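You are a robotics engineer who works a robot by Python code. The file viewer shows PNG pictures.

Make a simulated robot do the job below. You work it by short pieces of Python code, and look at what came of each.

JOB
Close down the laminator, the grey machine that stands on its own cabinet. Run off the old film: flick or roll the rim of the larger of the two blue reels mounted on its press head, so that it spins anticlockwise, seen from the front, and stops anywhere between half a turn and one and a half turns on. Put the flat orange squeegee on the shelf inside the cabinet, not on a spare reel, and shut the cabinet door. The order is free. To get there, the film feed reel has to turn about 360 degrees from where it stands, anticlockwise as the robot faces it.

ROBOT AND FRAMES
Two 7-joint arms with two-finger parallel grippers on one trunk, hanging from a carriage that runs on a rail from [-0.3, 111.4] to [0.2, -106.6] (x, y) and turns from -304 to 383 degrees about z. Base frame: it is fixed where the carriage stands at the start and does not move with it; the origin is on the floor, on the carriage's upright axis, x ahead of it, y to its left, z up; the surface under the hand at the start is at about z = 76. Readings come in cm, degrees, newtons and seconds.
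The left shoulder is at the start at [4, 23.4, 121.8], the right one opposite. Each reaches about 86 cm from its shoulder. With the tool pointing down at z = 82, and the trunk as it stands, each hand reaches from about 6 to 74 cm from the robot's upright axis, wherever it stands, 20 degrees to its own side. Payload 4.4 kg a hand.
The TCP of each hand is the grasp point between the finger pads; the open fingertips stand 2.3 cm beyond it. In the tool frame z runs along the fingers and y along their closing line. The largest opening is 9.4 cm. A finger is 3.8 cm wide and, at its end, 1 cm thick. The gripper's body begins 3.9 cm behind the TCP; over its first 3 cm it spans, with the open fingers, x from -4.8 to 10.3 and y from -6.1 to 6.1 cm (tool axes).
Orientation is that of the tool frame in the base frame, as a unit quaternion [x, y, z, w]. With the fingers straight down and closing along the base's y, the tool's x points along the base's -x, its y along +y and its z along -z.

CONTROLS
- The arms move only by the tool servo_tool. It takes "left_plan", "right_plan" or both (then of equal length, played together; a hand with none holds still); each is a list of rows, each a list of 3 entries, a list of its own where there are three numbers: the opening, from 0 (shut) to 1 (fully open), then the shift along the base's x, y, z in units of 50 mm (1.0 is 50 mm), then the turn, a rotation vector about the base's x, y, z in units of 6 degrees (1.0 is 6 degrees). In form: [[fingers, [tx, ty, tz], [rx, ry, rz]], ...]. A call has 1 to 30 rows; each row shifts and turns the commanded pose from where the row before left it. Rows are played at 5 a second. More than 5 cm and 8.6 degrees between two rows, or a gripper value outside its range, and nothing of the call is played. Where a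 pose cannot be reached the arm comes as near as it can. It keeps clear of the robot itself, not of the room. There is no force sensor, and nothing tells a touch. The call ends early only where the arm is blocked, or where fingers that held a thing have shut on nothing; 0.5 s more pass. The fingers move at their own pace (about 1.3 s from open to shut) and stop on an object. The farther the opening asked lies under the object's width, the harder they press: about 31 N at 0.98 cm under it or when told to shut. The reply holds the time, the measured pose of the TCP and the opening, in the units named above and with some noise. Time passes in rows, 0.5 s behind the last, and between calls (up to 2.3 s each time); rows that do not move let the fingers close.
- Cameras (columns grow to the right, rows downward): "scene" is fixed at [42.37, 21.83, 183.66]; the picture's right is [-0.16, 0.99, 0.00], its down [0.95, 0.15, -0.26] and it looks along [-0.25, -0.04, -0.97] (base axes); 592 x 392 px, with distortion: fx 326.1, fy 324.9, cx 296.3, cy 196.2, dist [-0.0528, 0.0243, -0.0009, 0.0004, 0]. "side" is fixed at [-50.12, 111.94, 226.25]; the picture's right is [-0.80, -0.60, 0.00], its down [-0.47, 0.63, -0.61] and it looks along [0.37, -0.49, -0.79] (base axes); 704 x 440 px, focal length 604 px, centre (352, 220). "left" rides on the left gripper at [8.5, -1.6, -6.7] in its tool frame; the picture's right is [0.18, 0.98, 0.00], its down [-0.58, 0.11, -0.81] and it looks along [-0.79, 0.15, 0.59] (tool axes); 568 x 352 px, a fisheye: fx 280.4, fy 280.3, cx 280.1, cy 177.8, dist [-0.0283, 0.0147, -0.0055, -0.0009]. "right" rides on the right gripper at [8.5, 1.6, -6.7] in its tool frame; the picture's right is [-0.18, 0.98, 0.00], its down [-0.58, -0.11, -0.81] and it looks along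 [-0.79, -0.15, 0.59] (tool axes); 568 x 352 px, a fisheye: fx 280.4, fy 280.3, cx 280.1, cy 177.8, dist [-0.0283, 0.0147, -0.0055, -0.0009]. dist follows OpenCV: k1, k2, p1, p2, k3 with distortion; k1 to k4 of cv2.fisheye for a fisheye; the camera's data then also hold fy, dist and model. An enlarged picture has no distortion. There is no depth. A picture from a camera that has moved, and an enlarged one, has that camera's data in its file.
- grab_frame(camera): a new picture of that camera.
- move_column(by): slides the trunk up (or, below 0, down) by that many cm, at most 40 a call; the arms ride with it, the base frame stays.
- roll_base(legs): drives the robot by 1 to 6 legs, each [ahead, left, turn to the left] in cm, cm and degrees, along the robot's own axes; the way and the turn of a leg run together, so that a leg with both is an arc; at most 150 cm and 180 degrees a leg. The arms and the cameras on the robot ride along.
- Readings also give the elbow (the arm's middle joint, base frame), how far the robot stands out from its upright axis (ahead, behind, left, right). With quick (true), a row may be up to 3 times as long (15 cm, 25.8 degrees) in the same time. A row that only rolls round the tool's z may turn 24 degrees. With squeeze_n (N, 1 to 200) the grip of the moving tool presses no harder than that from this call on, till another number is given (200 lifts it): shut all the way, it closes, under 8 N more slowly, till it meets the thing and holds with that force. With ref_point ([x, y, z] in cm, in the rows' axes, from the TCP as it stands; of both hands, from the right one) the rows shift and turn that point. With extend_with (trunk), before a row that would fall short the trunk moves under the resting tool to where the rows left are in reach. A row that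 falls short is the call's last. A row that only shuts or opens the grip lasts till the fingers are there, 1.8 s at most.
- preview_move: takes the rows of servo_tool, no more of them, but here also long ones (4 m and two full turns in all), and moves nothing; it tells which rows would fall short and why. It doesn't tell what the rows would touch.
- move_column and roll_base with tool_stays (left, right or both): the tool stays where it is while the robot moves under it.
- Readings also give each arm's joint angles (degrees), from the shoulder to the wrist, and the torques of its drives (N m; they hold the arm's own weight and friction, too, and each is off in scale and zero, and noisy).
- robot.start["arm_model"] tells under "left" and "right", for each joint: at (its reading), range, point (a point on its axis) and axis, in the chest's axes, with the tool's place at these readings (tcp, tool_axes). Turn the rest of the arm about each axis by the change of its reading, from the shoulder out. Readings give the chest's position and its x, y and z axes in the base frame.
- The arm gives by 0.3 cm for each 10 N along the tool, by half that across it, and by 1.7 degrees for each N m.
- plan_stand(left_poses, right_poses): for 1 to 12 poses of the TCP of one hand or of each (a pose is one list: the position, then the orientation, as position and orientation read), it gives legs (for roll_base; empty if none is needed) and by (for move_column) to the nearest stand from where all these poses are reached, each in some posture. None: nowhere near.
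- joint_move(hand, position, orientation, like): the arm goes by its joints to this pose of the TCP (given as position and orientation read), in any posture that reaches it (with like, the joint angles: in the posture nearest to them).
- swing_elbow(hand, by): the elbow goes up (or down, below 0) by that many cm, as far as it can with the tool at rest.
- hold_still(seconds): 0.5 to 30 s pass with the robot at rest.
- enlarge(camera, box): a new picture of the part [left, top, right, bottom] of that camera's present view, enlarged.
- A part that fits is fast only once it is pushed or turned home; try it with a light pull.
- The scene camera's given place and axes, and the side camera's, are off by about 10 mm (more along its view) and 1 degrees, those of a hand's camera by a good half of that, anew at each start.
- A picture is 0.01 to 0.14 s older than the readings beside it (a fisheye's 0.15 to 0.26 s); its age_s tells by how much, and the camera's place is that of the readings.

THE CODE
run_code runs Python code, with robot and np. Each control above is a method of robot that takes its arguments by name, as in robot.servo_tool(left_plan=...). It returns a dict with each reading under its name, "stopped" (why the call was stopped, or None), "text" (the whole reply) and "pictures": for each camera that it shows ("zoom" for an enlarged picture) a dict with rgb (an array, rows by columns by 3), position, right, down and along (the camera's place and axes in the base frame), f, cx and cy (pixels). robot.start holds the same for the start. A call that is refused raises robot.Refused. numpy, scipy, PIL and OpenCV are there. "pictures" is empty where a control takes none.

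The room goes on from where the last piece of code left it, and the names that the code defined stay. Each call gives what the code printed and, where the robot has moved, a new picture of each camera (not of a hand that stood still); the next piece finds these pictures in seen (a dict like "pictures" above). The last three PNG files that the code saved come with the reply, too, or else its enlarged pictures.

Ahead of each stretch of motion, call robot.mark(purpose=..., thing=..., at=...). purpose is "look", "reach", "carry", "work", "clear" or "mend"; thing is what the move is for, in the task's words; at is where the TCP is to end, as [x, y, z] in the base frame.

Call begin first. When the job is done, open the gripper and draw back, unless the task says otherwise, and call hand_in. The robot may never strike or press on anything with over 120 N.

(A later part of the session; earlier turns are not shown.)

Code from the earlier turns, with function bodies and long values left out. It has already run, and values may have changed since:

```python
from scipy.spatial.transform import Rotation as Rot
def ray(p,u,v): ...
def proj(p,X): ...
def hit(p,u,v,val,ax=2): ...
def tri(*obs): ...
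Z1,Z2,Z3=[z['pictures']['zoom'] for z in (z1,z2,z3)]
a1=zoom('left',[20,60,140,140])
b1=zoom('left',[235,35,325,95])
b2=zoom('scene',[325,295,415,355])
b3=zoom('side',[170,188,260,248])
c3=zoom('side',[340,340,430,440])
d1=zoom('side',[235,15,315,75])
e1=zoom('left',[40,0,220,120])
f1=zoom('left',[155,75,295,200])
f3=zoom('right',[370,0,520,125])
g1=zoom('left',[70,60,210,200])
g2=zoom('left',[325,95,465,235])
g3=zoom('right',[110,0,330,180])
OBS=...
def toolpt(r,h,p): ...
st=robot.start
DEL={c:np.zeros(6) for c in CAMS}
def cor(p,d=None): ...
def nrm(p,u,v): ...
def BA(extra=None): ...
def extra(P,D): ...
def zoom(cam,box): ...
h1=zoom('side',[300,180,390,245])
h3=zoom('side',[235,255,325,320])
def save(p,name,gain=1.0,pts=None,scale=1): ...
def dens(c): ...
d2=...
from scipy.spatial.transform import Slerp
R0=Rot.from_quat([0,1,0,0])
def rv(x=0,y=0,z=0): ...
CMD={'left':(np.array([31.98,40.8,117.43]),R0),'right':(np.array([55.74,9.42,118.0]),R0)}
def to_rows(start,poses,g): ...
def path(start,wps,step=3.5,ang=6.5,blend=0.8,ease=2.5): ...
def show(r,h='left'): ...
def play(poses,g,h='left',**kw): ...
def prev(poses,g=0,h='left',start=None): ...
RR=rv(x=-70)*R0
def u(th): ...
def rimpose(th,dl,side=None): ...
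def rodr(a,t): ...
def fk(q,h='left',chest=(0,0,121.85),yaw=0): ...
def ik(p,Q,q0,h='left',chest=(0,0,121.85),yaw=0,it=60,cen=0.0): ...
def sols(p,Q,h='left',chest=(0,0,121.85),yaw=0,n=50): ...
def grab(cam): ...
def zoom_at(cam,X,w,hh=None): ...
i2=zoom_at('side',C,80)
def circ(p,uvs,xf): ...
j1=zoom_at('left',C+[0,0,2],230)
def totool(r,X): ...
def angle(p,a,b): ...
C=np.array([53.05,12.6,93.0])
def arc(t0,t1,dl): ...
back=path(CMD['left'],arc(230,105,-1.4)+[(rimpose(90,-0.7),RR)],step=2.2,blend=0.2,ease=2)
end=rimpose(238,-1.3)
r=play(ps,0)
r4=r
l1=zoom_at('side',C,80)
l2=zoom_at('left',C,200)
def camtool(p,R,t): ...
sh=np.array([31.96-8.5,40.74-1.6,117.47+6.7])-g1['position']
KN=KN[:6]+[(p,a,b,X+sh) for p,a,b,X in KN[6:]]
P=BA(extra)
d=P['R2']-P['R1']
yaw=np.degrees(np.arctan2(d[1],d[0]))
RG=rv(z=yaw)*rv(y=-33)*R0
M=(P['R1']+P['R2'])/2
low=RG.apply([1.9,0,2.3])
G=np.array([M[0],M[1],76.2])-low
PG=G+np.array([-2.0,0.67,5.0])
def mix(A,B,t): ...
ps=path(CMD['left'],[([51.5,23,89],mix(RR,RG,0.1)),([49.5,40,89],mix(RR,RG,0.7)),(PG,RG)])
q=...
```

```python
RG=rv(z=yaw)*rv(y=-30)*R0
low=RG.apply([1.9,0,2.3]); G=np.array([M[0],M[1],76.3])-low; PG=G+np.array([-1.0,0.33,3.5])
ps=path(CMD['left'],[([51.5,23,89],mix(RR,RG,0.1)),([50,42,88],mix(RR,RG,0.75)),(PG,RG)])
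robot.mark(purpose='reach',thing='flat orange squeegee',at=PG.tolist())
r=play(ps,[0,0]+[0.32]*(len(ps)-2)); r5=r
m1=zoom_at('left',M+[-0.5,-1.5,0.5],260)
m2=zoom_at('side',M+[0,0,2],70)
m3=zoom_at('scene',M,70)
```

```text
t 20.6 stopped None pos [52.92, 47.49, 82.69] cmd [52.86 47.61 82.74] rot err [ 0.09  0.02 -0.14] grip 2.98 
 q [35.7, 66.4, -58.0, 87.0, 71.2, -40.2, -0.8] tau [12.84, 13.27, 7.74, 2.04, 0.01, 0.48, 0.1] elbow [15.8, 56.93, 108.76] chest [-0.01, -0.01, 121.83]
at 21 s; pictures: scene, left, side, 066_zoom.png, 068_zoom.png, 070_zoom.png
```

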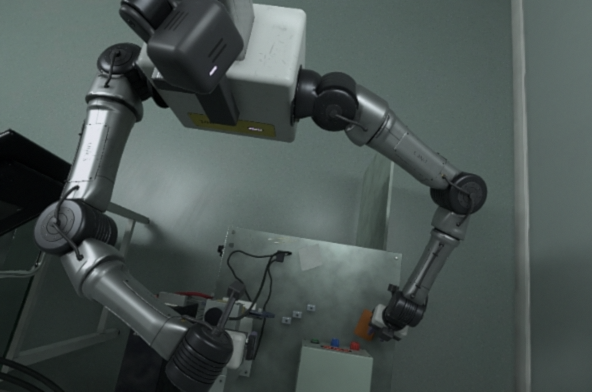

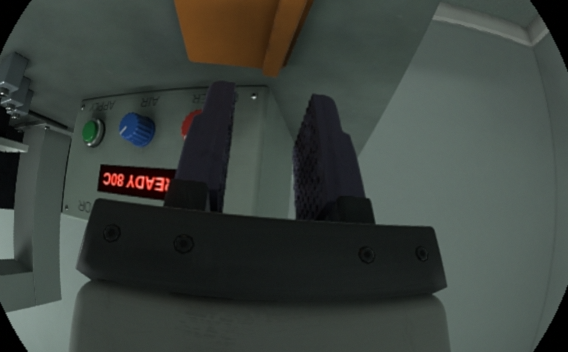

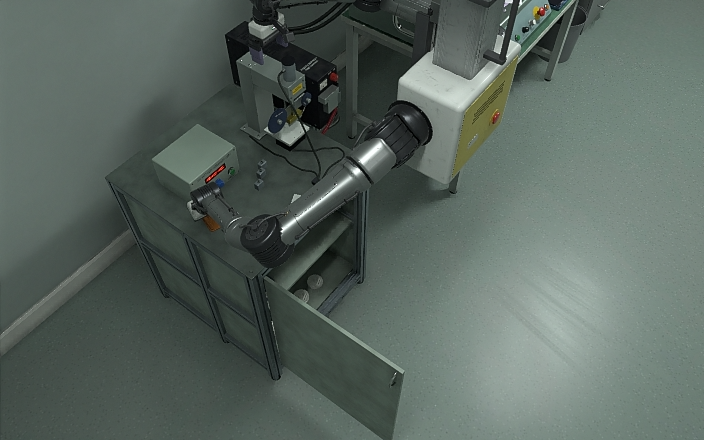

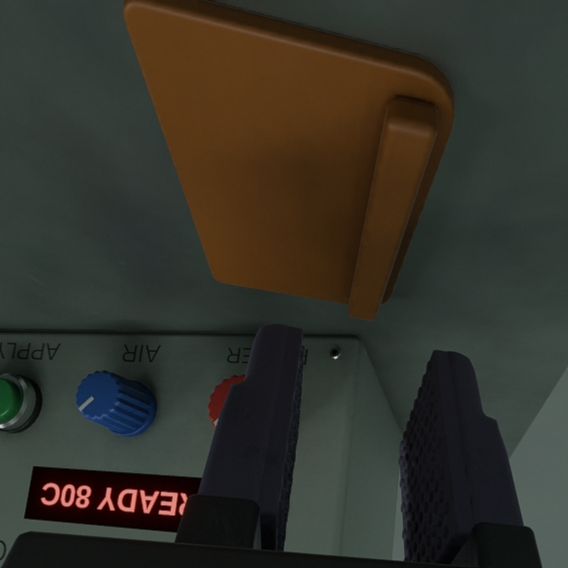

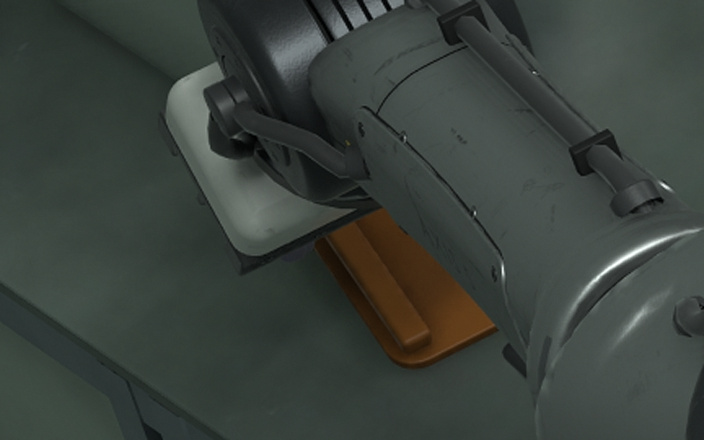

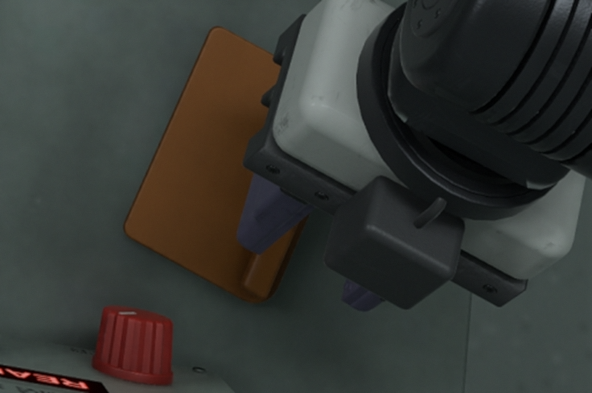

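```python
print(totool(r5,m1['position']), RG.inv().apply(m1['position']-PG))
print(proj(cor(m1),[P[k] for k in ('A','B','R1','R2','s2','dp1','dp2')]))
OBS['A']=[(b1,257,175),(b2,260,92),(b3,449,260),(m1,127,5)]; OBS['B'].append((m1,214,279))
OBS['R1']=[(b1,387,268),(b2,351,147),(b3,334,299),(m1,411,125)]; OBS['R2']=[(b1,275,446),(b2,289,292),(b3,256,182),(f3,389,48),(m1,362,319)]
OBS['Rb']=[(b1,390,259),(b3,336,307),(m1,412,97)]
OBS['s2'].append((m1,335,353)); OBS['dp1'].append((m1,33,466)); OBS['dp2'].append((m1,25,518))
P=BA(extra); print(DEL)
for k in ('hub','hole','A','B','C','R1','R2','Rb','s2','s4'): print(k,P[k])
M1=cor(m1)
for z in (76.1,76.3,76.5): print(z,hit(M1,127,5,z),hit(M1,214,279,z),hit(M1,412,97,z))
for z in (76.8,77.0): print(z,hit(M1,387,128,z),hit(M1,434,134,z),hit(M1,349,317,z),hit(M1,375,320,z))
print('finger corners',proj(M1,[camtool(m1,RG,[1.85,-1.53,2.25]),camtool(m1,RG,[1.85,1.53,2.25])]))
print('box foot',hit(M1,150,333,P['s2'][0]+0.1,0))
```

```text
[ 8.34 -1.51 -6.86] [ 8.28 -1.58 -6.78]
[[118.59 -19.65]
 [212.72 274.48]
 [406.23 115.17]
 [358.38 308.92]
 [331.85 349.37]
 [ 30.33 465.9 ]
 [ 22.   514.5 ]]
cost 46.952834356534154 bad [('hub2', 'left', np.float64(2.1)), ('C', 'side', np.float64(2.3)), ('K', 'side', np.float64(2.4))]
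{'left': array([ 0.37,  0.42, -0.2 , -0.47,  0.7 ,  0.49]), 'right': array([-0.07,  0.11, -0.69, -0.25,  0.25,  0.05]), 'scene': array([-0.08, -0.14, -1.53, -0.18, -0.37, -0.04]), 'side': array([ 0.22,  0.44,  0.61, -0.29, -0.05, -0.28])}
hub [51.52 12.85 93.29]
hole [34.84 -2.15 76.02]
A [48.05 44.06 76.4 ]
B [55.73 41.49 76.49]
C [49.92 49.33 76.31]
R1 [49.92 48.67 77.04]
R2 [56.98 46.32 77.17]
Rb [49.88 48.71 76.55]
s2 [59.95 44.63 77.19]
s4 [59.96 44.59 87.11]
76.1 [48.28 43.85 76.1 ] [56.35 41.07 76.1 ] [50.28 48.59 76.1 ]
76.3 [48.15 43.99 76.3 ] [56.03 41.27 76.3 ] [50.09 48.62 76.3 ]
76.5 [48.01 44.12 76.5 ] [55.71 41.47 76.5 ] [49.91 48.65 76.5 ]
76.8 [50.22 48.15 76.8 ] [50.42 49.07 76.8 ] [57.71 45.74 76.8 ] [57.93 46.67 76.8 ]
77.0 [50.03 48.2  77.  ] [50.22 49.09 77.  ] [57.32 45.84 77.  ] [57.54 46.75 77.  ]
finger corners [[307.75 329.02]
 [433.31 348.29]]
box foot [60.05 35.97 76.35]
at 21 s; pictures: none, as the robot has not moved
```

```python
M=(P['R1']+P['R2'])/2
G=np.array([M[0],M[1],76.48])-low; print(G)
robot.mark(purpose='reach',thing='flat orange squeegee',at=G.tolist())
ps=path(CMD['left'],[(G,RG)],step=1.0)
r=play(ps+[ps[-1]],[0.32]*len(ps)+[0]); r6=r
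n1=zoom_at('left',M+[0,-0.5,0.5],160)
```

```text
[53.92 47.34 79.42]
t 23.0 stopped None pos [53.91, 47.27, 79.38] cmd [53.92 47.34 79.42] rot err [ 0.08 -0.08 -0.14] grip 0.9 
 q [36.4, 62.4, -60.5, 81.2, 71.5, -37.5, -3.1] tau [12.55, 13.81, 6.92, 1.86, 0.02, 0.51, 0.0] elbow [17.03, 55.51, 107.06] chest [-0.05, 0.06, 121.79]
at 23 s; pictures: scene, left, side, 074_zoom.png
```

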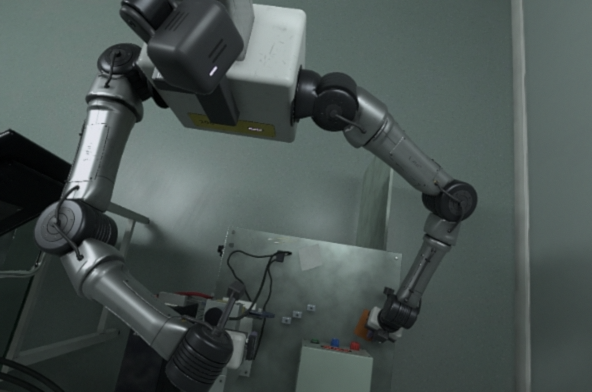

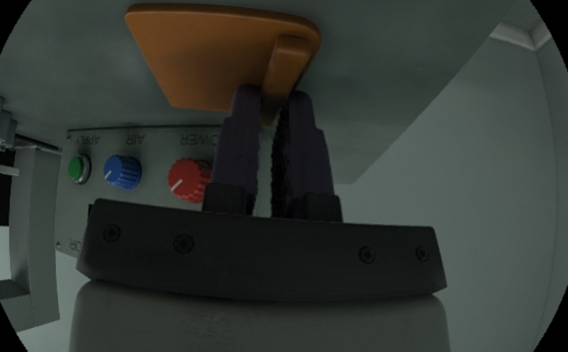

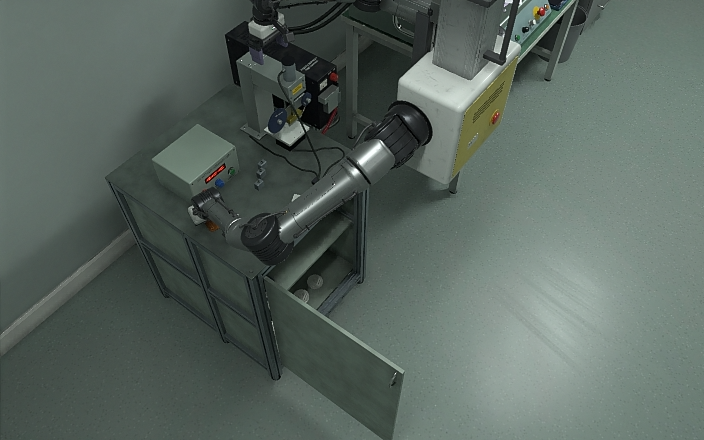

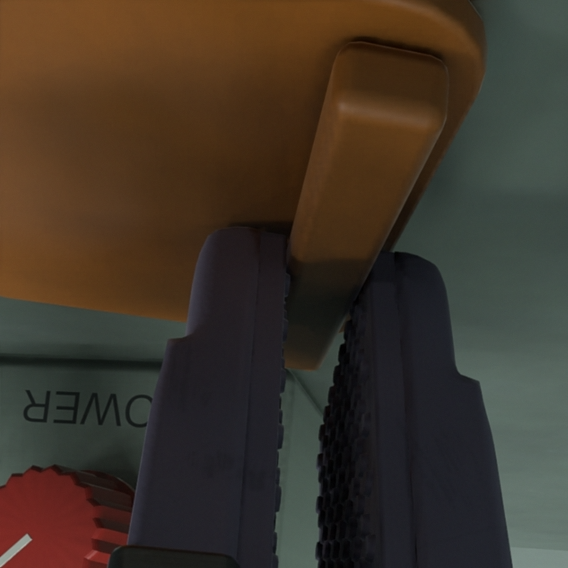

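```python
RS=rv(y=-30)*R0
def boxd(p,lo,hi): return np.linalg.norm(np.maximum(0,np.maximum(np.array(lo)-p,p-np.array(hi))),axis=-1)
def clear(pts):
    seg=np.r_[np.linspace(pts[1],pts[3],20),np.linspace(pts[3],pts[4],10),np.linspace(pts[4],pts[5],25)]
    return round(boxd(seg,[28.5,-5,70.3],[94,54.5,76]).min(),1),round(boxd(seg,[-21.5,48.8,10],[29,50.2,70.5]).min(),1)
def sim(q,ps,cz,every=2):
    for i,(p,Q) in enumerate(ps):
        q,e,el=ik(p,Q,q,chest=(0,0,cz)); pts=fk(q,chest=(0,0,cz))[2]
        if i%every==0 or i==len(ps)-1: print(p.round(0),q.round(0),el.round(0),pts[5].round(0),round(e,3),clear(pts))
    return q
pa=path(CMD['left'],[([53.3,47.4,84],RG),([24,37,84],RS),([21,33,78],RS)])
for dz in (12,15):
    q=sim(np.array(r6['left_joint angles']),pa,121.85,4)
    pb=path((pa[-1][0]-[0,0,dz],RS),[([22,24,52],RS),([41.5,24,49],RS),([41.5,24,46.4],RS)])
    print(); q=sim(q,pb,121.85-dz)
    qr=np.array(st['right_joint angles'])
    for cz in np.linspace(121.85,121.85-dz,7): qr,e,el=ik(CMD['right'][0],R0,qr,'right',(0,0,cz))
    print('right',qr,e,el)
print('pulse supply top',tri((cor(g3),105,172),(cor(Z1),421,196)),'cyl top',tri((cor(g3),272,265),(cor(d1),449,331)))
```

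```text
[54. 47. 80.] [ 37.  63. -60.  82.  72. -38.  -2.] [ 17.  56. 107.] [46. 50. 94.] 0.0 (np.float64(18.1), np.float64(28.4))
[45. 45. 84.] [ 29.  76. -60. 106.  54. -38.  27.] [ 11.  59. 112.] [37. 46. 98.] 0.0 (np.float64(22.0), np.float64(28.9))
[32. 40. 84.] [ 12.  86. -61. 130.  17. -42.  71.] [  7.  61. 117.] [24. 41. 98.] 0.0 (np.float64(22.5), np.float64(28.7))
[22. 34. 80.] [  1.  80. -69. 138. -11. -57.  92.] [  5.  60. 113.] [14. 34. 94.] 0.0 (np.float64(23.2), np.float64(27.7))
[21. 33. 78.] [ -1.  76. -71. 136. -14. -58.  93.] [  5.  59. 110.] [13. 33. 92.] 0.0 (np.float64(22.4), np.float64(26.5))

[21. 33. 65.] [ -1.  75. -71. 135. -14. -59.  92.] [ 5. 59. 97.] [13. 33. 79.] 0.0 (np.float64(15.9), np.float64(15.6))
[21. 30. 61.] [ -1.  66. -72. 128. -16. -60.  91.] [ 5. 56. 92.] [13. 30. 75.] 0.0 (np.float64(15.2), np.float64(12.6))
[22. 26. 55.] [ -0.  56. -73. 118. -18. -59.  90.] [ 5. 53. 86.] [14. 26. 69.] 0.0 (np.float64(14.8), np.float64(9.3))
[25. 24. 52.] [  3.  49. -73. 109. -16. -57.  87.] [ 7. 50. 83.] [17. 24. 66.] 0.0 (np.float64(12.4), np.float64(8.1))
[31. 24. 51.] [ 10.  46. -72. 102.  -8. -53.  82.] [10. 48. 82.] [23. 24. 65.] 0.0 (np.float64(7.6), np.float64(8.3))
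[38. 24. 49.] [ 17.  41. -72.  92.  -1. -49.  77.] [14. 46. 81.] [30. 24. 63.] 0.0 (np.float64(3.8), np.float64(8.9))
[41. 24. 47.] [ 20.  37. -73.  82.   1. -44.  75.] [16. 44. 80.] [33. 24. 61.] 0.0 (np.float64(3.1), np.float64(9.6))
[41. 24. 46.] [ 20.  36. -73.  81.   1. -43.  75.] [16. 43. 80.] [33. 24. 60.] 0.0 (np.float64(3.2), np.float64(9.8))
right [ 109.04   -7.01  -76.57   50.81  -81.62  110.17 -118.43] 2.496487818195746e-05 [ 38.55 -15.84 122.55]
[54. 47. 80.] [ 37.  63. -60.  82.  72. -38.  -2.] [ 17.  56. 107.] [46. 50. 94.] 0.0 (np.float64(18.1), np.float64(28.4))
[45. 45. 84.] [ 29.  76. -60. 106.  54. -38.  27.] [ 11.  59. 112.] [37. 46. 98.] 0.0 (np.float64(22.0), np.float64(28.9))
[32. 40. 84.] [ 12.  86. -61. 130.  17. -42.  71.] [  7.  61. 117.] [24. 41. 98.] 0.0 (np.float64(22.5), np.float64(28.7))
[22. 34. 80.] [  1.  80. -69. 138. -11. -57.  92.] [  5.  60. 113.] [14. 34. 94.] 0.0 (np.float64(23.2), np.float64(27.7))
[21. 33. 78.] [ -1.  76. -71. 136. -14. -58.  93.] [  5.  59. 110.] [13. 33. 92.] 0.0 (np.float64(22.4), np.float64(26.5))

[21. 33. 62.] [ -1.  75. -71. 135. -14. -59.  92.] [ 5. 59. 94.] [13. 33. 76.] 0.0 (np.float64(15.6), np.float64(13.0))
[21. 29. 58.] [ -0.  65. -72. 129. -15. -61.  90.] [ 5. 56. 89.] [13. 29. 72.] 0.0 (np.float64(15.2), np.float64(10.1))
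[22. 25. 53.] [  1.  55. -73. 119. -17. -62.  88.] [ 5. 52. 83.] [14. 25. 67.] 0.0 (np.float64(14.4), np.float64(7.0))
[28. 24. 51.] [  7.  50. -72. 112. -11. -59.  84.] [ 8. 50. 81.] [20. 24. 65.] 0.0 (np.float64(10.2), np.float64(6.6))
[35. 24. 50.] [ 14.  46. -71. 104.  -2. -55.  79.] [12. 49. 80.] [26. 24. 64.] 0.0 (np.float64(5.9), np.float64(6.9))
[40. 24. 48.] [ 20.  42. -71.  93.   3. -50.  74.] [15. 46. 79.] [32. 24. 62.] 0.0 (np.float64(3.6), np.float64(7.5))
[41. 24. 46.] [ 21.  39. -71.  88.   3. -47.  74.] [16. 45. 78.] [33. 24. 60.] 0.0 (np.float64(3.9), np.float64(7.8))
right [ 112.13   -9.16  -75.84   44.89  -81.09  112.48 -121.44] 7.296548818146321e-05 [ 37.52 -14.48 121.31]
pulse supply top (array([55.21, -9.22, 93.51]), [0.27, 0.27]) cyl top (array([ 53.02,   5.07, 111.77]), [0.08, 0.08])
at 23 s; pictures: none, as the robot has not moved
```

```python
F=np.array([21.,25.,66.])
pa=path(CMD['left'],[([53.5,47.4,85],RG),([21.5,37,85],RS),([20.5,32,76],RS),(F,RS)],step=3.2,blend=0.7,ease=3)
print(len(pa)); print(np.array([p for p,_ in pa]))
rp=robot.preview_move(left_plan=to_rows(CMD['left'],pa,0)); print(rp['text'])
if 'every row is in reach' in rp['text']:
    robot.mark(purpose='carry',thing='flat orange squeegee',at=F.tolist())
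    r=play(pa,0); r7=r
    o1=zoom('left',[0,0,284,200]); o2=zoom('left',[284,0,568,200]); o0=grab('left')
    save(o1,'o1.png',1.8);save(o2,'o2.png',1.8)
```

```text
23
[[53.87 47.34 79.93]
 [53.72 47.34 81.42]
 [53.14 47.23 83.55]
 [51.29 46.68 84.8 ]
 [48.53 45.78 84.99]
 [45.6  44.83 85.  ]
 [42.66 43.88 85.  ]
 [39.72 42.92 85.  ]
 [36.78 41.97 85.  ]
 [33.84 41.01 85.  ]
 [30.9  40.06 85.  ]
 [27.96 39.1  85.  ]
 [25.06 38.14 84.96]
 [22.62 37.08 84.46]
 [21.39 35.78 82.71]
 [20.97 34.31 80.15]
 [20.7  32.79 77.48]
 [20.61 31.16 74.87]
 [20.69 29.42 72.32]
 [20.81 27.66 69.79]
 [20.92 26.18 67.69]
 [20.98 25.3  66.42]
 [21.   25.   66.  ]]
every row is in reach
t 28.1 stopped None pos [21.06, 24.92, 66.02] cmd [21. 25. 66.] rot err [ 0.14  0.2  -0.08] grip 0.9 
 q [2.2, 53.5, -77.4, 115.8, -19.9, -60.8, 92.1] tau [2.33, 9.17, 1.75, 6.04, -0.37, -0.07, -0.06] elbow [5.62, 51.8, 97.07] chest [-0.04, 0.07, 121.79]
at 28 s; pictures: scene, left, side, o1.png, o2.png
```

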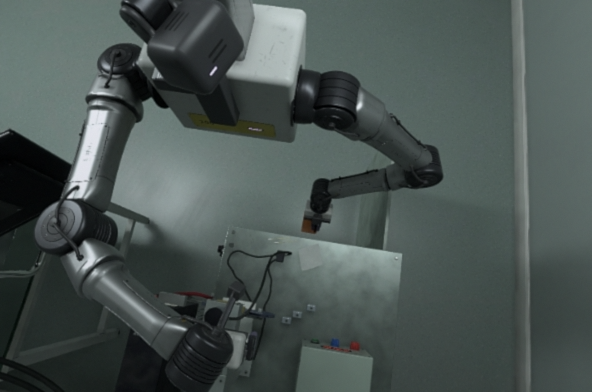

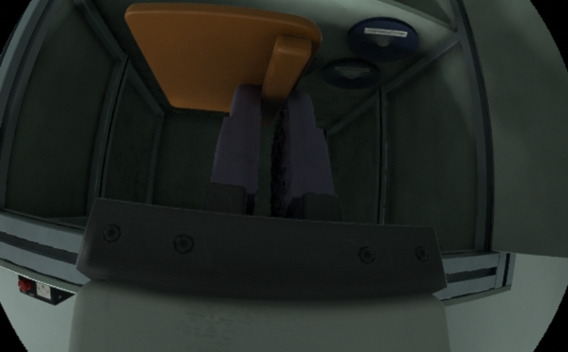

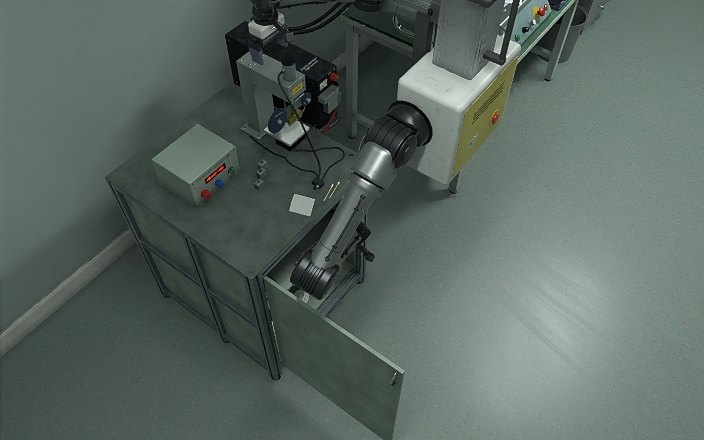

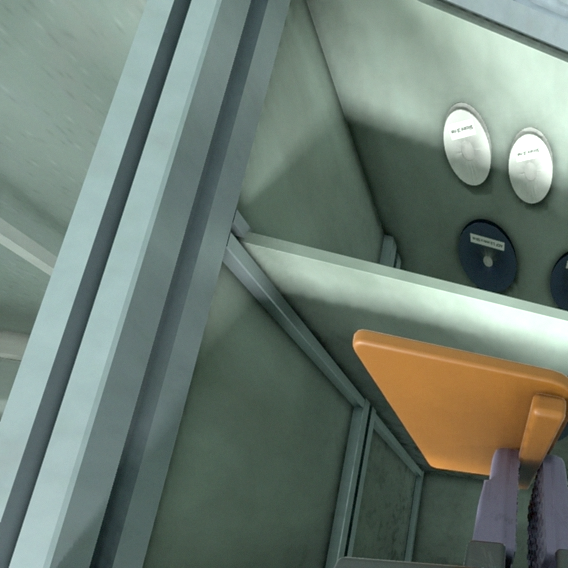

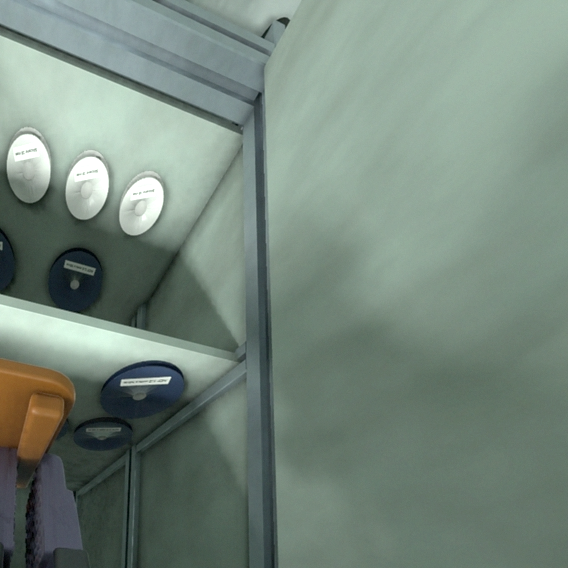

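```python
o3=zoom('left',[40,0,240,50]); o4=zoom('left',[280,0,480,110]); o5=zoom('left',[420,200,540,320])
O1,O2=cor(o1),cor(o2)
print(tri((O1,243,241),(cor(h1),398,278)))
for z in (42,43,44):
    print(z,hit(O1,243,241,z),hit(O1,560,320,z),hit(O2,236,361,z),'side',hit(cor(h1),398,278,z),hit(cor(h3),400,236,z))
z=44
print('reels',hit(O2,100,400,z),hit(O2,140,394,z),hit(O2,102,436,z),hit(O2,73,436,z),hit(O2,69,424,z))
save(o3,'o3.png',1.8);save(o4,'o4.png',2.2);save(o5,'o5.png',1.5)
```

```text
(array([33.87, -1.01, 41.65]), [0.02, 0.02])
42 [33.56 -0.67 42.  ] [33.71 28.17 42.  ] [33.51 50.32 42.  ] side [33.7  -0.81 42.  ] [33.6  37.22 42.  ]
43 [32.67  0.26 43.  ] [32.8  27.99 43.  ] [32.61 49.29 43.  ] side [33.24 -0.2  43.  ] [33.15 37.63 43.  ]
44 [31.77  1.2  44.  ] [31.9  27.82 44.  ] [31.72 48.26 44.  ] side [32.79  0.41 44.  ] [32.69 38.04 44.  ]
reels [42.   36.88 44.  ] [39.34 41.48 44.  ] [51.21 41.49 44.  ] [52.87 36.49 44.  ] [49.27 34.55 44.  ]
at 28 s; pictures: o3.png, o4.png, o5.png
```

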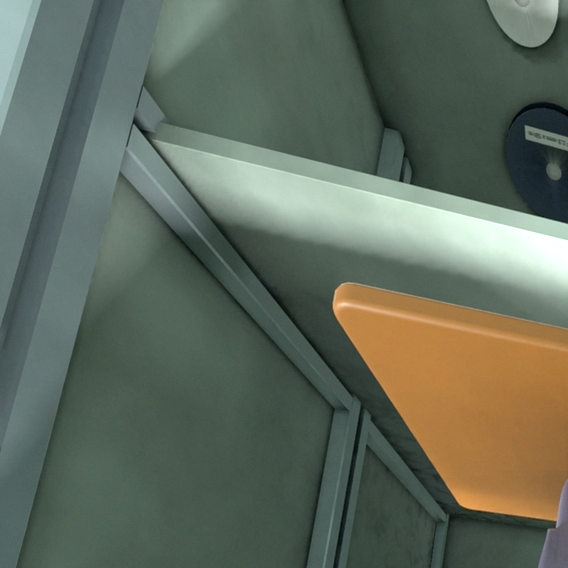

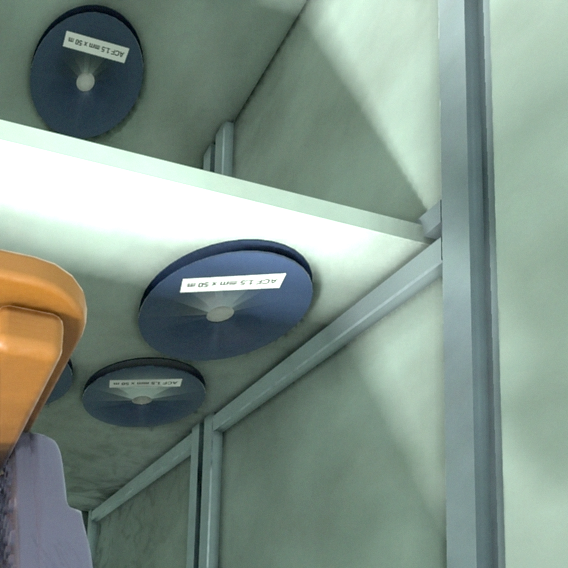

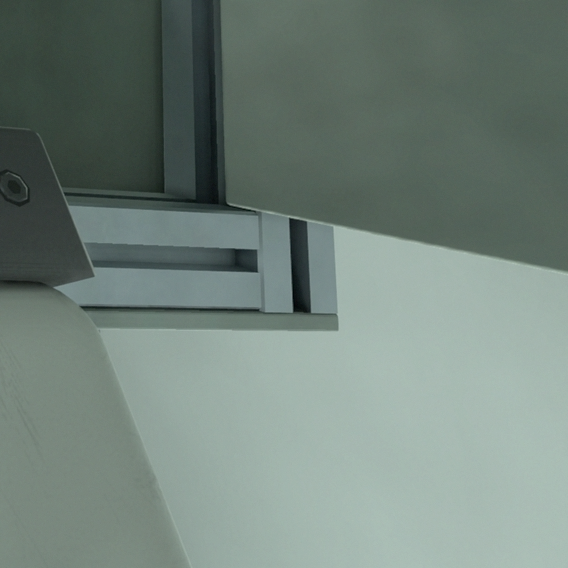

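```python
O5=cor(o5); print('rail bottom',hit(O5,150,207,29.4,0),'door corner',hit(O5,227,204,29.2,0),'table edge',hit(O5,338,330,28.5,0))
robot.mark(purpose='carry',thing='flat orange squeegee',at=[21,25,51])
r=robot.swing_elbow(hand='left',by=-5.5); show(r); print(r['text'][:300])
if not r['stopped']:
    r=robot.move_column(by=-15,tool_stays='right'); print(r['text']); r8=r
```

```text
rail bottom [29.4  46.01 71.59] door corner [29.2  49.71 71.26] table edge [28.5  54.27 76.1 ]
t 30.2 stopped None pos [21.06, 24.97, 66.0] cmd [21. 25. 66.] rot err [ 0.14  0.2  -0.08] grip 0.9 
 q [-37.9, 20.6, -14.3, 115.6, -7.9, -46.8, 29.6] tau [-3.09, 3.33, 0.09, 6.69, -0.16, 0.43, 0.08] elbow [-15.28, 35.96, 91.94] chest [0.12, -0.07, 121.71]
t: 30.2
left_position: [21.06, 24.97, 66.0]
left_orientation: [0.001, 0.966, 0.001, 0.257]
left_grip_width: 0.9
left_joint angles: [-37.9, 20.6, -14.3, 115.6, -7.9, -46.8, 29.6]
left_joint torques: [-3.09, 3.33, 0.09, 6.69, -0.16, 0.43, 0.08]
left_elbow: [-15.28, 35.96, 91.94]
right_position: [55.76
t: 32.9
left_position: [21.09, 24.89, 51.01]
left_orientation: [0.001, 0.966, 0.001, 0.257]
left_grip_width: 0.9
left_joint angles: [-38.0, 20.6, -14.2, 115.7, -7.8, -46.8, 29.5]
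left_joint torques: [-3.28, 2.96, 0.67, 7.2, -0.06, 0.45, -0.02]
left_elbow: [-15.78, 35.85, 77.38]
right_position: [55.7, 9.39, 118.03]
right_orientation: [0.0, 1.0, 0.0, 0.0]
right_grip_width: 9.37
right_joint angles: [112.2, -9.1, -75.9, 45.0, -81.0, 112.4, -121.3]
right_joint torques: [22.87, 2.81, 6.21, -2.18, -0.27, 0.09, 0.04]
right_elbow: [37.45, -14.54, 121.37]
trunk travel left (down, up): [-20.5, 56.5]
robot x, y, heading: [-0.17, 0.02, -0.0]
stands out: [61.0, 23.2, 43.0, 30.0]
chest position: [-0.07, 0.01, 106.85]
chest axes: [[1.0, 0.0, -0.0001], [0.0, 1.0, 0.0], [0.0001, 0.0, 1.0]]
at 33 s; pictures: scene, left, side
```

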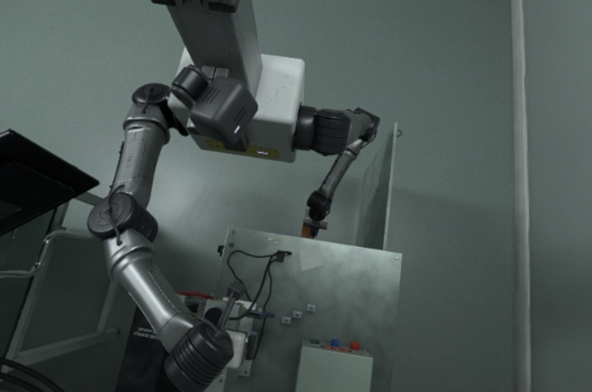

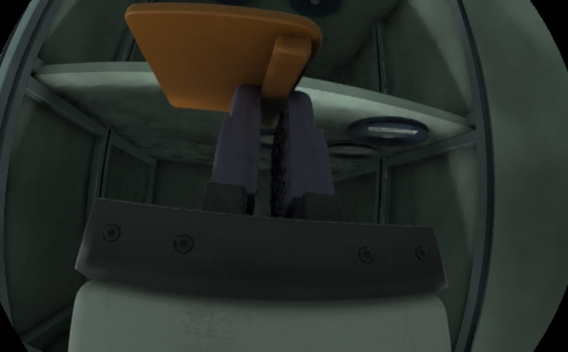

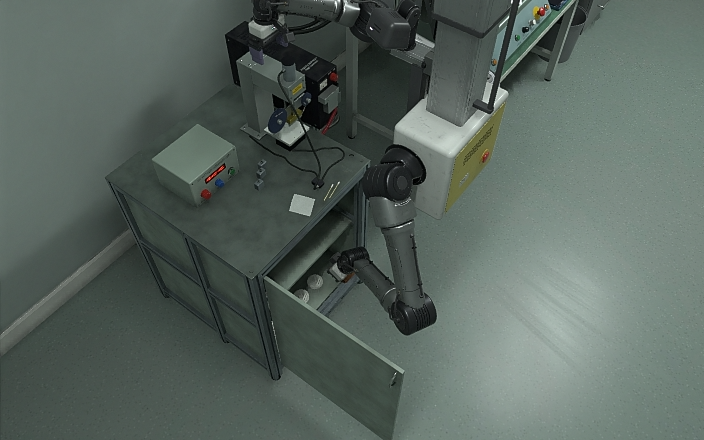

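```python
CMD['left']=(np.array([21.03,24.95,51.0]),RS)
u1=zoom('left',[10,30,170,150]); u2=zoom('left',[320,70,500,190])
save(u1,'u1.png',1.8);save(u2,'u2.png',2.0)
pb=path(CMD['left'],[([27,23,47.3],RS),([41.2,22,46.6],RS)],step=2.5)
q=sim(np.array(r8['left_joint angles']),pb,106.85,1)
```

```text
[21. 25. 51.] [-37.  20. -14. 115.  -8. -47.  29.] [-15.  36.  77.] [13. 25. 65.] 0.0 (np.float64(16.2), np.float64(14.5))
[23. 24. 50.] [-35.  20. -15. 113.  -8. -47.  29.] [-14.  35.  76.] [14. 24. 64.] 0.0 (np.float64(15.4), np.float64(14.6))
[24. 24. 49.] [-32.  19. -16. 110.  -7. -47.  29.] [-12.  35.  75.] [16. 24. 63.] 0.0 (np.float64(14.3), np.float64(14.8))
[26. 23. 48.] [-28.  18. -17. 107.  -7. -47.  28.] [-10.  34.  74.] [18. 23. 62.] 0.0 (np.float64(13.3), np.float64(15.2))
[28. 23. 47.] [-25.  17. -17. 104.  -6. -47.  28.] [-9. 34. 73.] [20. 23. 61.] 0.0 (np.float64(12.2), np.float64(15.5))
[30. 23. 47.] [-22.  17. -18. 102.  -5. -48.  27.] [-7. 33. 72.] [22. 23. 61.] 0.0 (np.float64(11.0), np.float64(15.7))
[33. 23. 47.] [-18.  16. -18.  99.  -4. -49.  27.] [-5. 33. 72.] [25. 23. 61.] 0.0 (np.float64(10.0), np.float64(15.9))
[35. 22. 47.] [-15.  16. -18.  97.  -3. -50.  26.] [-3. 33. 71.] [27. 22. 61.] 0.0 (np.float64(9.5), np.float64(16.2))
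[37. 22. 47.] [-12.  15. -19.  94.  -2. -50.  25.] [-0. 32. 71.] [29. 22. 61.] 0.0 (np.float64(9.1), np.float64(16.5))
[39. 22. 47.] [ -8.  15. -19.  91.  -1. -50.  25.] [ 2. 32. 70.] [31. 22. 61.] 0.0 (np.float64(8.8), np.float64(16.9))
[41. 22. 47.] [ -6.  14. -19.  89.  -1. -50.  24.] [ 3. 32. 70.] [33. 22. 61.] 0.001 (np.float64(8.6), np.float64(17.2))
[41. 22. 47.] [ -6.  14. -19.  88.  -1. -50.  24.] [ 3. 32. 70.] [33. 22. 61.] 0.0 (np.float64(8.5), np.float64(17.3))
at 33 s; pictures: u1.png, u2.png
```

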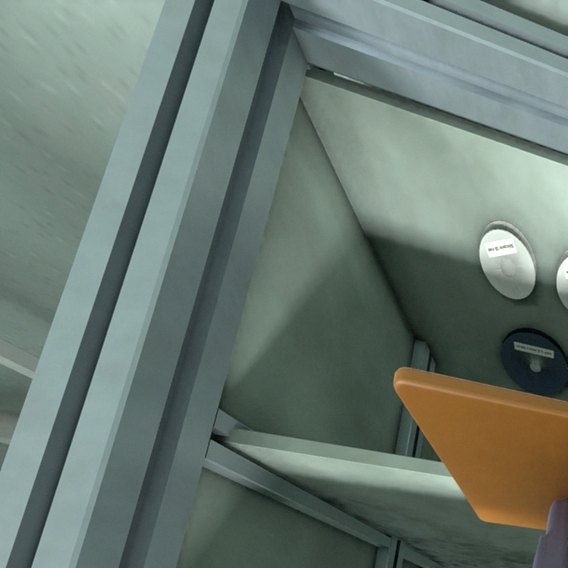

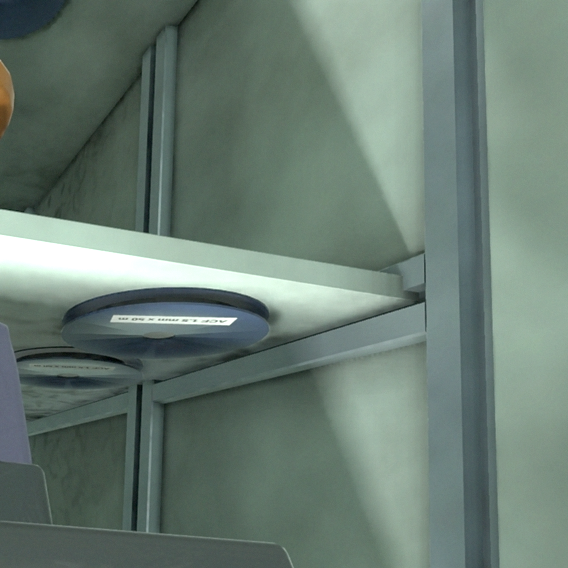

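```python
U1,U2,O3,O4=[cor(p) for p in (u1,u2,o3,o4)]
def xz(obs):
    A=[];b=[]
    for p,a,c in obs:
        o,d=ray(p,a,c); n=np.array([-d[2],d[0]]); n/=np.linalg.norm(n); A.append(n); b.append(n@o[[0,2]])
    s=np.linalg.lstsq(np.array(A),np.array(b),rcond=None)[0]; return s,np.array(A)@s-b
print(xz([(U1,224,441),(U1,445,476),(U2,0,234),(U2,415,299),(O3,155,139),(O3,567,239),(O4,0,141),(O4,425,242)]))
print(tri((U1,224,441),(O3,152,138)),tri((U2,415,299),(O4,427,242)),'reel',tri((U2,160,334),(O4,220,314)))
print(RS.inv().apply(u1['position']-CMD['left'][0]),RS.inv().apply(o3['position']-F))
print('card thickness', hit(cor(m1),200,0,76.05),hit(cor(m1),200,14,76.45), hit(cor(b3),400,292,76.1),hit(cor(b3),400,286,76.45))
```

```text
(array([34.14, 41.38]), array([ 0.02, -0.  , -0.01, -0.01, -0.01,  0.03, -0.07,  0.05]))
(array([34.05, -1.34, 41.42]), [0.07, 0.07]) (array([33.5 , 51.08, 41.79]), [0.23, 0.23]) reel (array([41.66, 42.96, 42.41]), [0.12, 0.12])
[ 8.47 -1.69 -6.74] [ 8.34 -1.78 -6.67]
card thickness [48.37 45.15 76.05] [48.28 45.26 76.45] [48.62 46.36 76.1 ] [48.61 46.29 76.45]
at 33 s; pictures: none, as the robot has not moved
```

```python
T=np.array([42.3,22,44.75])
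pb=path(CMD['left'],[([27,23,47.5],RS),([42.3,22,46.6],RS),(T,RS)],step=2.3,blend=0.4,ease=4)
print(np.array([p for p,_ in pb]))
robot.mark(purpose='carry',thing='flat orange squeegee',at=T.tolist())
r=play(pb,0); r9=r
v1=zoom('left',[100,0,360,140]); save(v1,'v1.png',1.8)
v2=zoom_at('side',T,80); save(v2,'v2.png',1.8)
```

```text
[[21.26 24.87 50.87]
 [21.95 24.65 50.46]
 [23.1  24.27 49.79]
 [24.71 23.75 48.84]
 [26.58 23.18 47.83]
 [28.68 22.89 47.41]
 [30.89 22.75 47.27]
 [33.1  22.6  47.14]
 [35.3  22.46 47.01]
 [37.51 22.31 46.88]
 [39.72 22.17 46.75]
 [41.53 22.05 46.51]
 [42.19 22.01 45.76]
 [42.29 22.   45.01]
 [42.3  22.   44.75]]
t 36.2 stopped None pos [42.31, 21.86, 45.18] cmd [42.3  22.   44.75] rot err [-0.05  0.09 -0.25] grip 0.9 
 q [-3.7, 12.6, -19.0, 83.9, -0.4, -48.2, 22.9] tau [4.15, 2.42, 0.64, 1.41, 0.14, 0.05, -0.02] elbow [4.63, 30.58, 70.2] chest [-0.08, 0.06, 106.9]
at 36 s; pictures: scene, left, side, v1.png, v2.png
```

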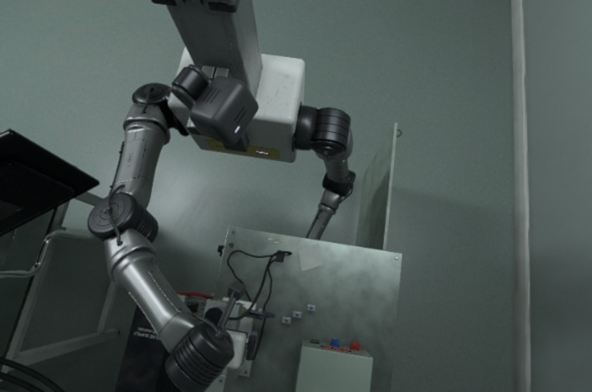

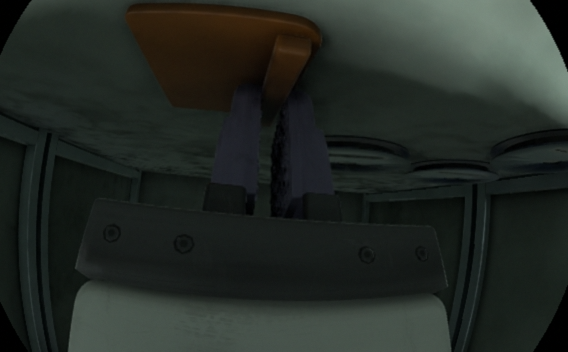

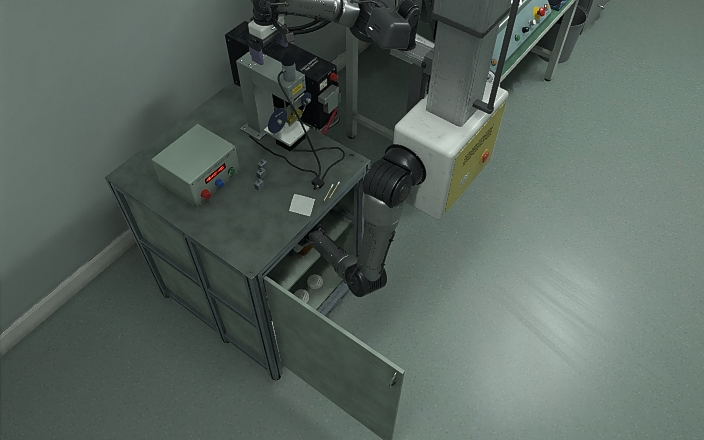

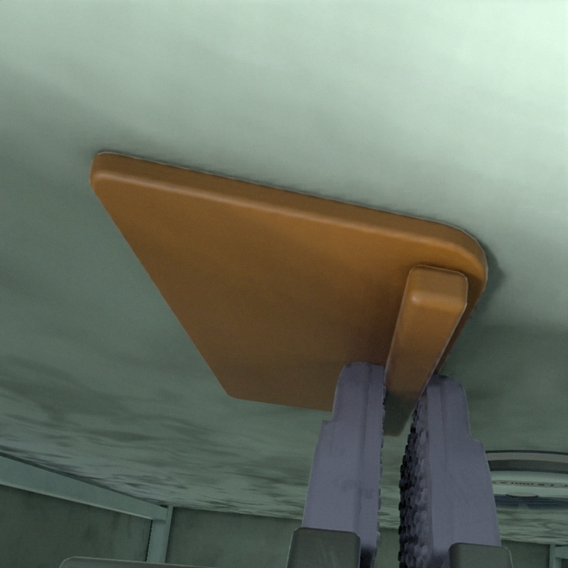

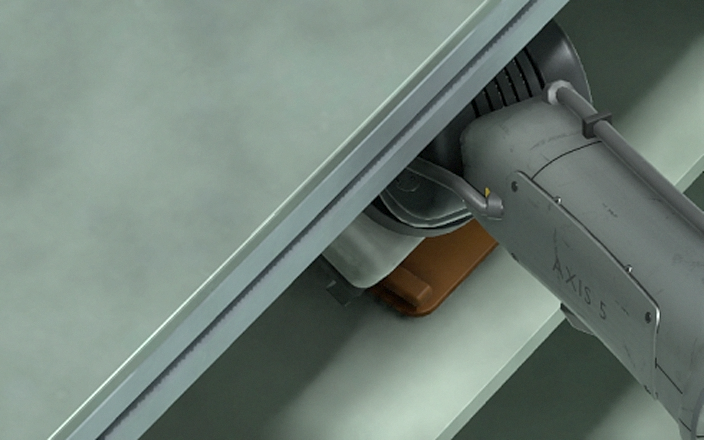

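```python
B=np.array([20.,26.,51.])
robot.mark(purpose='clear',thing='flat orange squeegee',at=B.tolist())
T2=T+[0,0,0.4]
pc=[(T2,RS),(T2,RS)]+path((T2,RS),[([41,22,47.2],RS),([27,23,48],RS),(B,RS)],step=2.8,blend=0.3,ease=3)
print(np.array([p for p,_ in pc]))
r=play(pc,[0]+[0.3]*(len(pc)-1)); r10=r
w1=zoom_at('left',[42,20,42],200); save(w1,'w1.png',1.8)
if not r['stopped']:
    robot.mark(purpose='reach',thing='cabinet door',at=[20,26,66])
    r=robot.move_column(by=15,tool_stays='right'); CMD['left']=(B+[0,0,15],RS); show(r); print(r['right_position']); r11=r
    w2=zoom_at('side',[42,20,42],90); save(w2,'w2.png',1.8)
```

```text
[[42.3  22.   45.15]
 [42.3  22.   45.15]
 [42.05 22.   45.53]
 [41.27 22.01 46.6 ]
 [39.32 22.12 47.29]
 [36.59 22.31 47.45]
 [33.86 22.51 47.61]
 [31.13 22.7  47.76]
 [28.41 22.9  47.92]
 [25.86 23.49 48.49]
 [23.52 24.49 49.49]
 [21.56 25.33 50.33]
 [20.39 25.83 50.83]
 [20.   26.   51.  ]]
t 39.7 stopped None pos [19.85, 25.98, 51.22] cmd [20. 26. 51.] rot err [-0.05  0.09 -0.25] grip 2.78 
 q [-40.0, 21.9, -13.1, 116.4, -7.0, -45.2, 29.8] tau [-2.97, 2.83, 0.8, 6.33, -0.08, 0.55, -0.03] elbow [-16.14, 36.95, 78.06] chest [-0.06, 0.03, 106.8]
t 42.5 stopped None pos [19.99, 25.85, 66.16] cmd [20. 26. 66.] rot err [-0.05  0.09 -0.25] grip 2.78 
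 q [-40.0, 21.9, -13.2, 116.2, -7.1, -45.1, 29.9] tau [-3.74, 3.58, 0.67, 6.77, -0.21, 0.57, 0.02] elbow [-16.12, 36.75, 93.11] chest [-0.05, -0.1, 121.93]
[55.68, 9.44, 117.88]
at 42 s; pictures: scene, left, side, w1.png, w2.png
```

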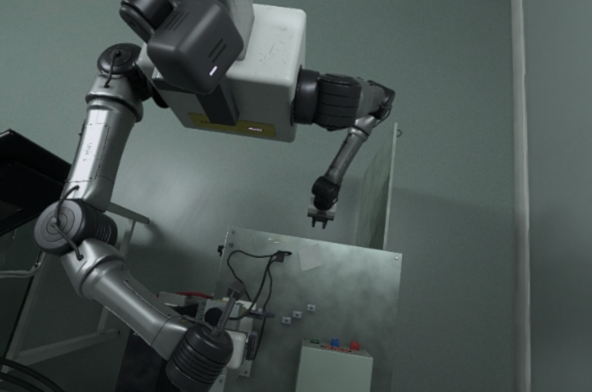

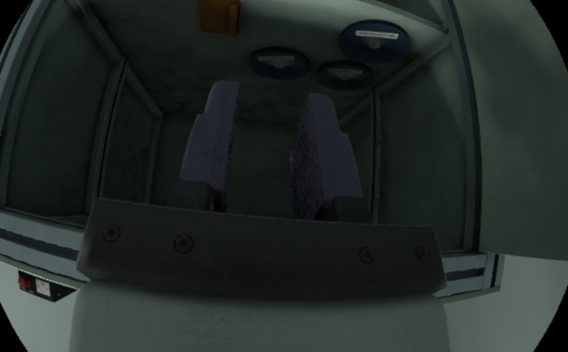

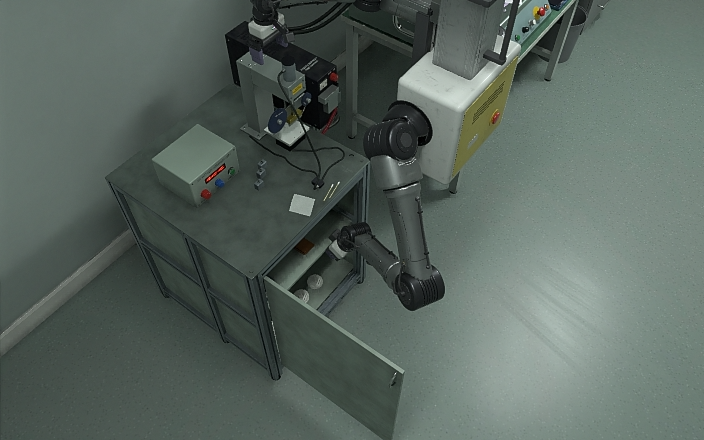

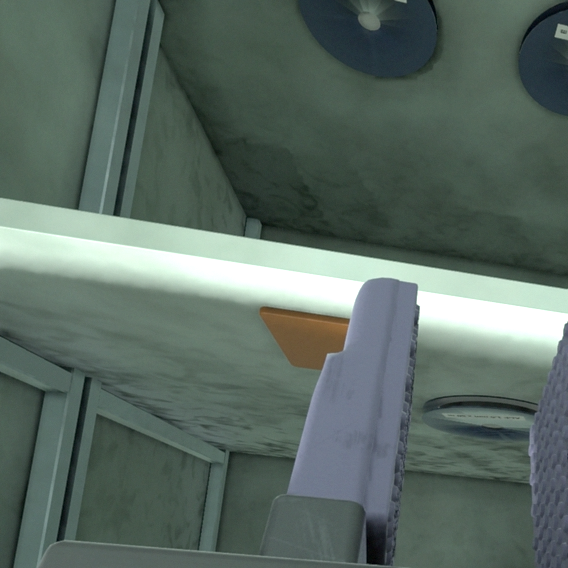

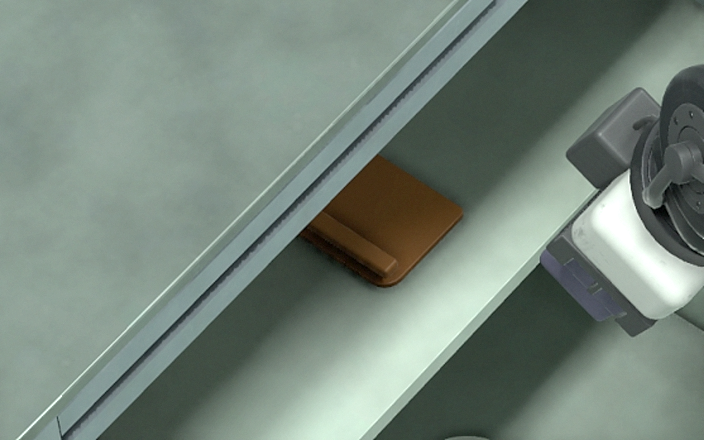

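```python
x1=zoom_at('scene',[26,49,71],60); x2=zoom_at('scene',[-19,50,71],60); x3=zoom_at('scene',[20,26,72],60)
C3=cor(c3);H3=cor(h3)
for z in (71,71.3): print(z,hit(H3,241,160,z),hit(H3,257,142,z),hit(C3,428,149,z),hit(C3,439,137,z))
HG=np.array([28.9,49.5,0]); TH=1.2
def doorpose(a,r=27,gap=0,z=67,yaw=None,tilt=None):
    # a: door opening angle (90 open, 0 shut)
    Rz=rv(z=-a); c=HG+Rz.apply([-TH-gap,-r,z])
    yaw=-a*0.8 if yaw is None else yaw; tilt=45-a/90*20 if tilt is None else tilt
    Q=rv(z=yaw)*rv(y=-tilt)*R0; n=Rz.apply([1,0,0])
    tips=Q.apply([[-1.9,s*2.3,2.3] for s in (-1,1)]); mid=tips.mean(0); extra_=(tips@n).max()-mid@n
    return c-mid-extra_*n,Q
D0=doorpose(90,gap=2.5)
pd=path(CMD['left'],[([14,38,78],mix(RS,D0[1],0.35)),(D0[0]+[0,0,10.5],D0[1]),D0],blend=0.6)
pe=path(D0,[doorpose(a) for a in range(90,3,-5)],step=2.2,blend=0.3,ease=4)
q=sim(np.array(r11['left_joint angles']),pd,121.85); print(); q=sim(q,pe,121.85); print(len(pd),len(pe))
```

```text
71 [28.52 50.27 71.  ] [28.58 49.14 71.  ] [-21.58  50.31  71.  ] [-21.68  49.26  71.  ]
71.3 [28.36 50.39 71.3 ] [28.43 49.27 71.3 ] [-21.63  50.43  71.3 ] [-21.74  49.38  71.3 ]
[20. 26. 66.] [-41.  23. -13. 117.  -6. -45.  30.] [-16.  38.  94.] [12. 27. 81.] 0.001 (np.float64(17.4), np.float64(22.0))
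[18. 30. 70.] [-46.  35. -11. 123.   1. -43.  28.] [-16.  44.  98.] [10. 31. 84.] 0.0 (np.float64(20.1), np.float64(21.6))
[16. 35. 75.] [-58.  50.  -3. 129.   9. -36.  27.] [-15.  52. 106.] [ 8. 37. 89.] 0.0 (np.float64(24.0), np.float64(21.8))
[13. 39. 78.] [-66.  35.  20. 130.  48. -40. -27.] [-22.  46. 107.] [ 7. 43. 92.] 0.046 (np.float64(27.0), np.float64(22.6))
[ 9. 44. 78.] [-66.  26.  34. 123.  70. -55. -65.] [-25.  41. 106.] [ 4. 49. 93.] 0.001 (np.float64(29.8), np.float64(22.2))
[ 6. 50. 78.] [-66.  26.  42. 115.  80. -65. -88.] [-25.  42. 106.] [ 2. 55. 93.] 0.001 (np.float64(31.8), np.float64(23.1))
[ 2. 55. 79.] [ -66.   28.   46.  106.   85.  -73. -107.] [-24.  43. 107.] [-0. 61. 93.] 0.001 (np.float64(34.2), np.float64(25.1))
[ 1. 56. 74.] [ -62.   31.   42.   96.   84.  -73. -117.] [-22.  44. 105.] [-1. 63. 89.] 0.0 (np.float64(33.4), np.float64(22.5))
[ 1. 56. 69.] [ -56.   31.   36.   87.   82.  -70. -122.] [-20.  44. 102.] [-1. 63. 84.] 0.0 (np.float64(31.7), np.float64(18.3))
[ 1. 56. 68.] [ -55.   31.   35.   86.   82.  -69. -122.] [-20.  44. 102.] [-1. 63. 83.] 0.0 (np.float64(31.5), np.float64(17.9))

[ 1. 56. 68.] [ -55.   30.   35.   86.   82.  -69. -122.] [-20.  44. 102.] [-1. 63. 83.] 0.0 (np.float64(31.4), np.float64(17.7))
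[ 1. 54. 68.] [ -56.   28.   35.   90.   80.  -68. -120.] [-21.  43. 102.] [-1. 61. 83.] 0.0 (np.float64(31.0), np.float64(16.2))
[ 1. 50. 68.] [ -58.   23.   34.   96.   79.  -66. -113.] [-23.  40. 102.] [-2. 57. 83.] 0.0 (np.float64(31.5), np.float64(13.7))
[ 1. 46. 68.] [ -58.   18.   33.  101.   77.  -63. -106.] [-25.  36. 101.] [-3. 52. 82.] 0.0 (np.float64(32.1), np.float64(12.0))
[ 2. 41. 68.] [-58.  12.  31. 106.  74. -60. -99.] [-25.  33. 100.] [-3. 48. 82.] 0.0 (np.float64(32.1), np.float64(11.5))
[ 4. 37. 68.] [-57.   6.  29. 110.  70. -57. -92.] [-26.  29.  99.] [-2. 43. 82.] 0.0 (np.float64(31.5), np.float64(12.3))
[ 6. 34. 68.] [-55.   0.  27. 113.  64. -54. -86.] [-25.  25.  98.] [-1. 39. 81.] 0.0 (np.float64(30.2), np.float64(14.4))
[ 9. 30. 68.] [-53.  -6.  25. 115.  58. -51. -80.] [-24.  21.  97.] [ 1. 35. 81.] 0.0 (np.float64(28.3), np.float64(17.2))
[12. 27. 68.] [-49. -13.  24. 116.  52. -49. -74.] [-22.  17.  96.] [ 3. 31. 80.] 0.0 (np.float64(25.8), np.float64(20.1))
[16. 25. 67.] [-44. -19.  24. 116.  45. -46. -69.] [-19.  12.  94.] [ 6. 28. 80.] 0.0 (np.float64(22.9), np.float64(22.9))
[20. 24. 67.] [-40. -23.  23. 115.  38. -42. -63.] [-16.  10.  93.] [ 9. 25. 79.] 0.001 (np.float64(19.7), np.float64(25.2))
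[22. 23. 67.] [-38. -23.  20. 114.  33. -38. -56.] [-15.  10.  93.] [11. 24. 79.] 0.001 (np.float64(17.8), np.float64(26.4))
[22. 23. 67.] [-38. -23.  20. 114.  32. -38. -55.] [-15.  10.  93.] [11. 24. 79.] 0.001 (np.float64(17.6), np.float64(26.5))
18 24
at 42 s; pictures: 103_zoom.png, 105_zoom.png, 107_zoom.png
```

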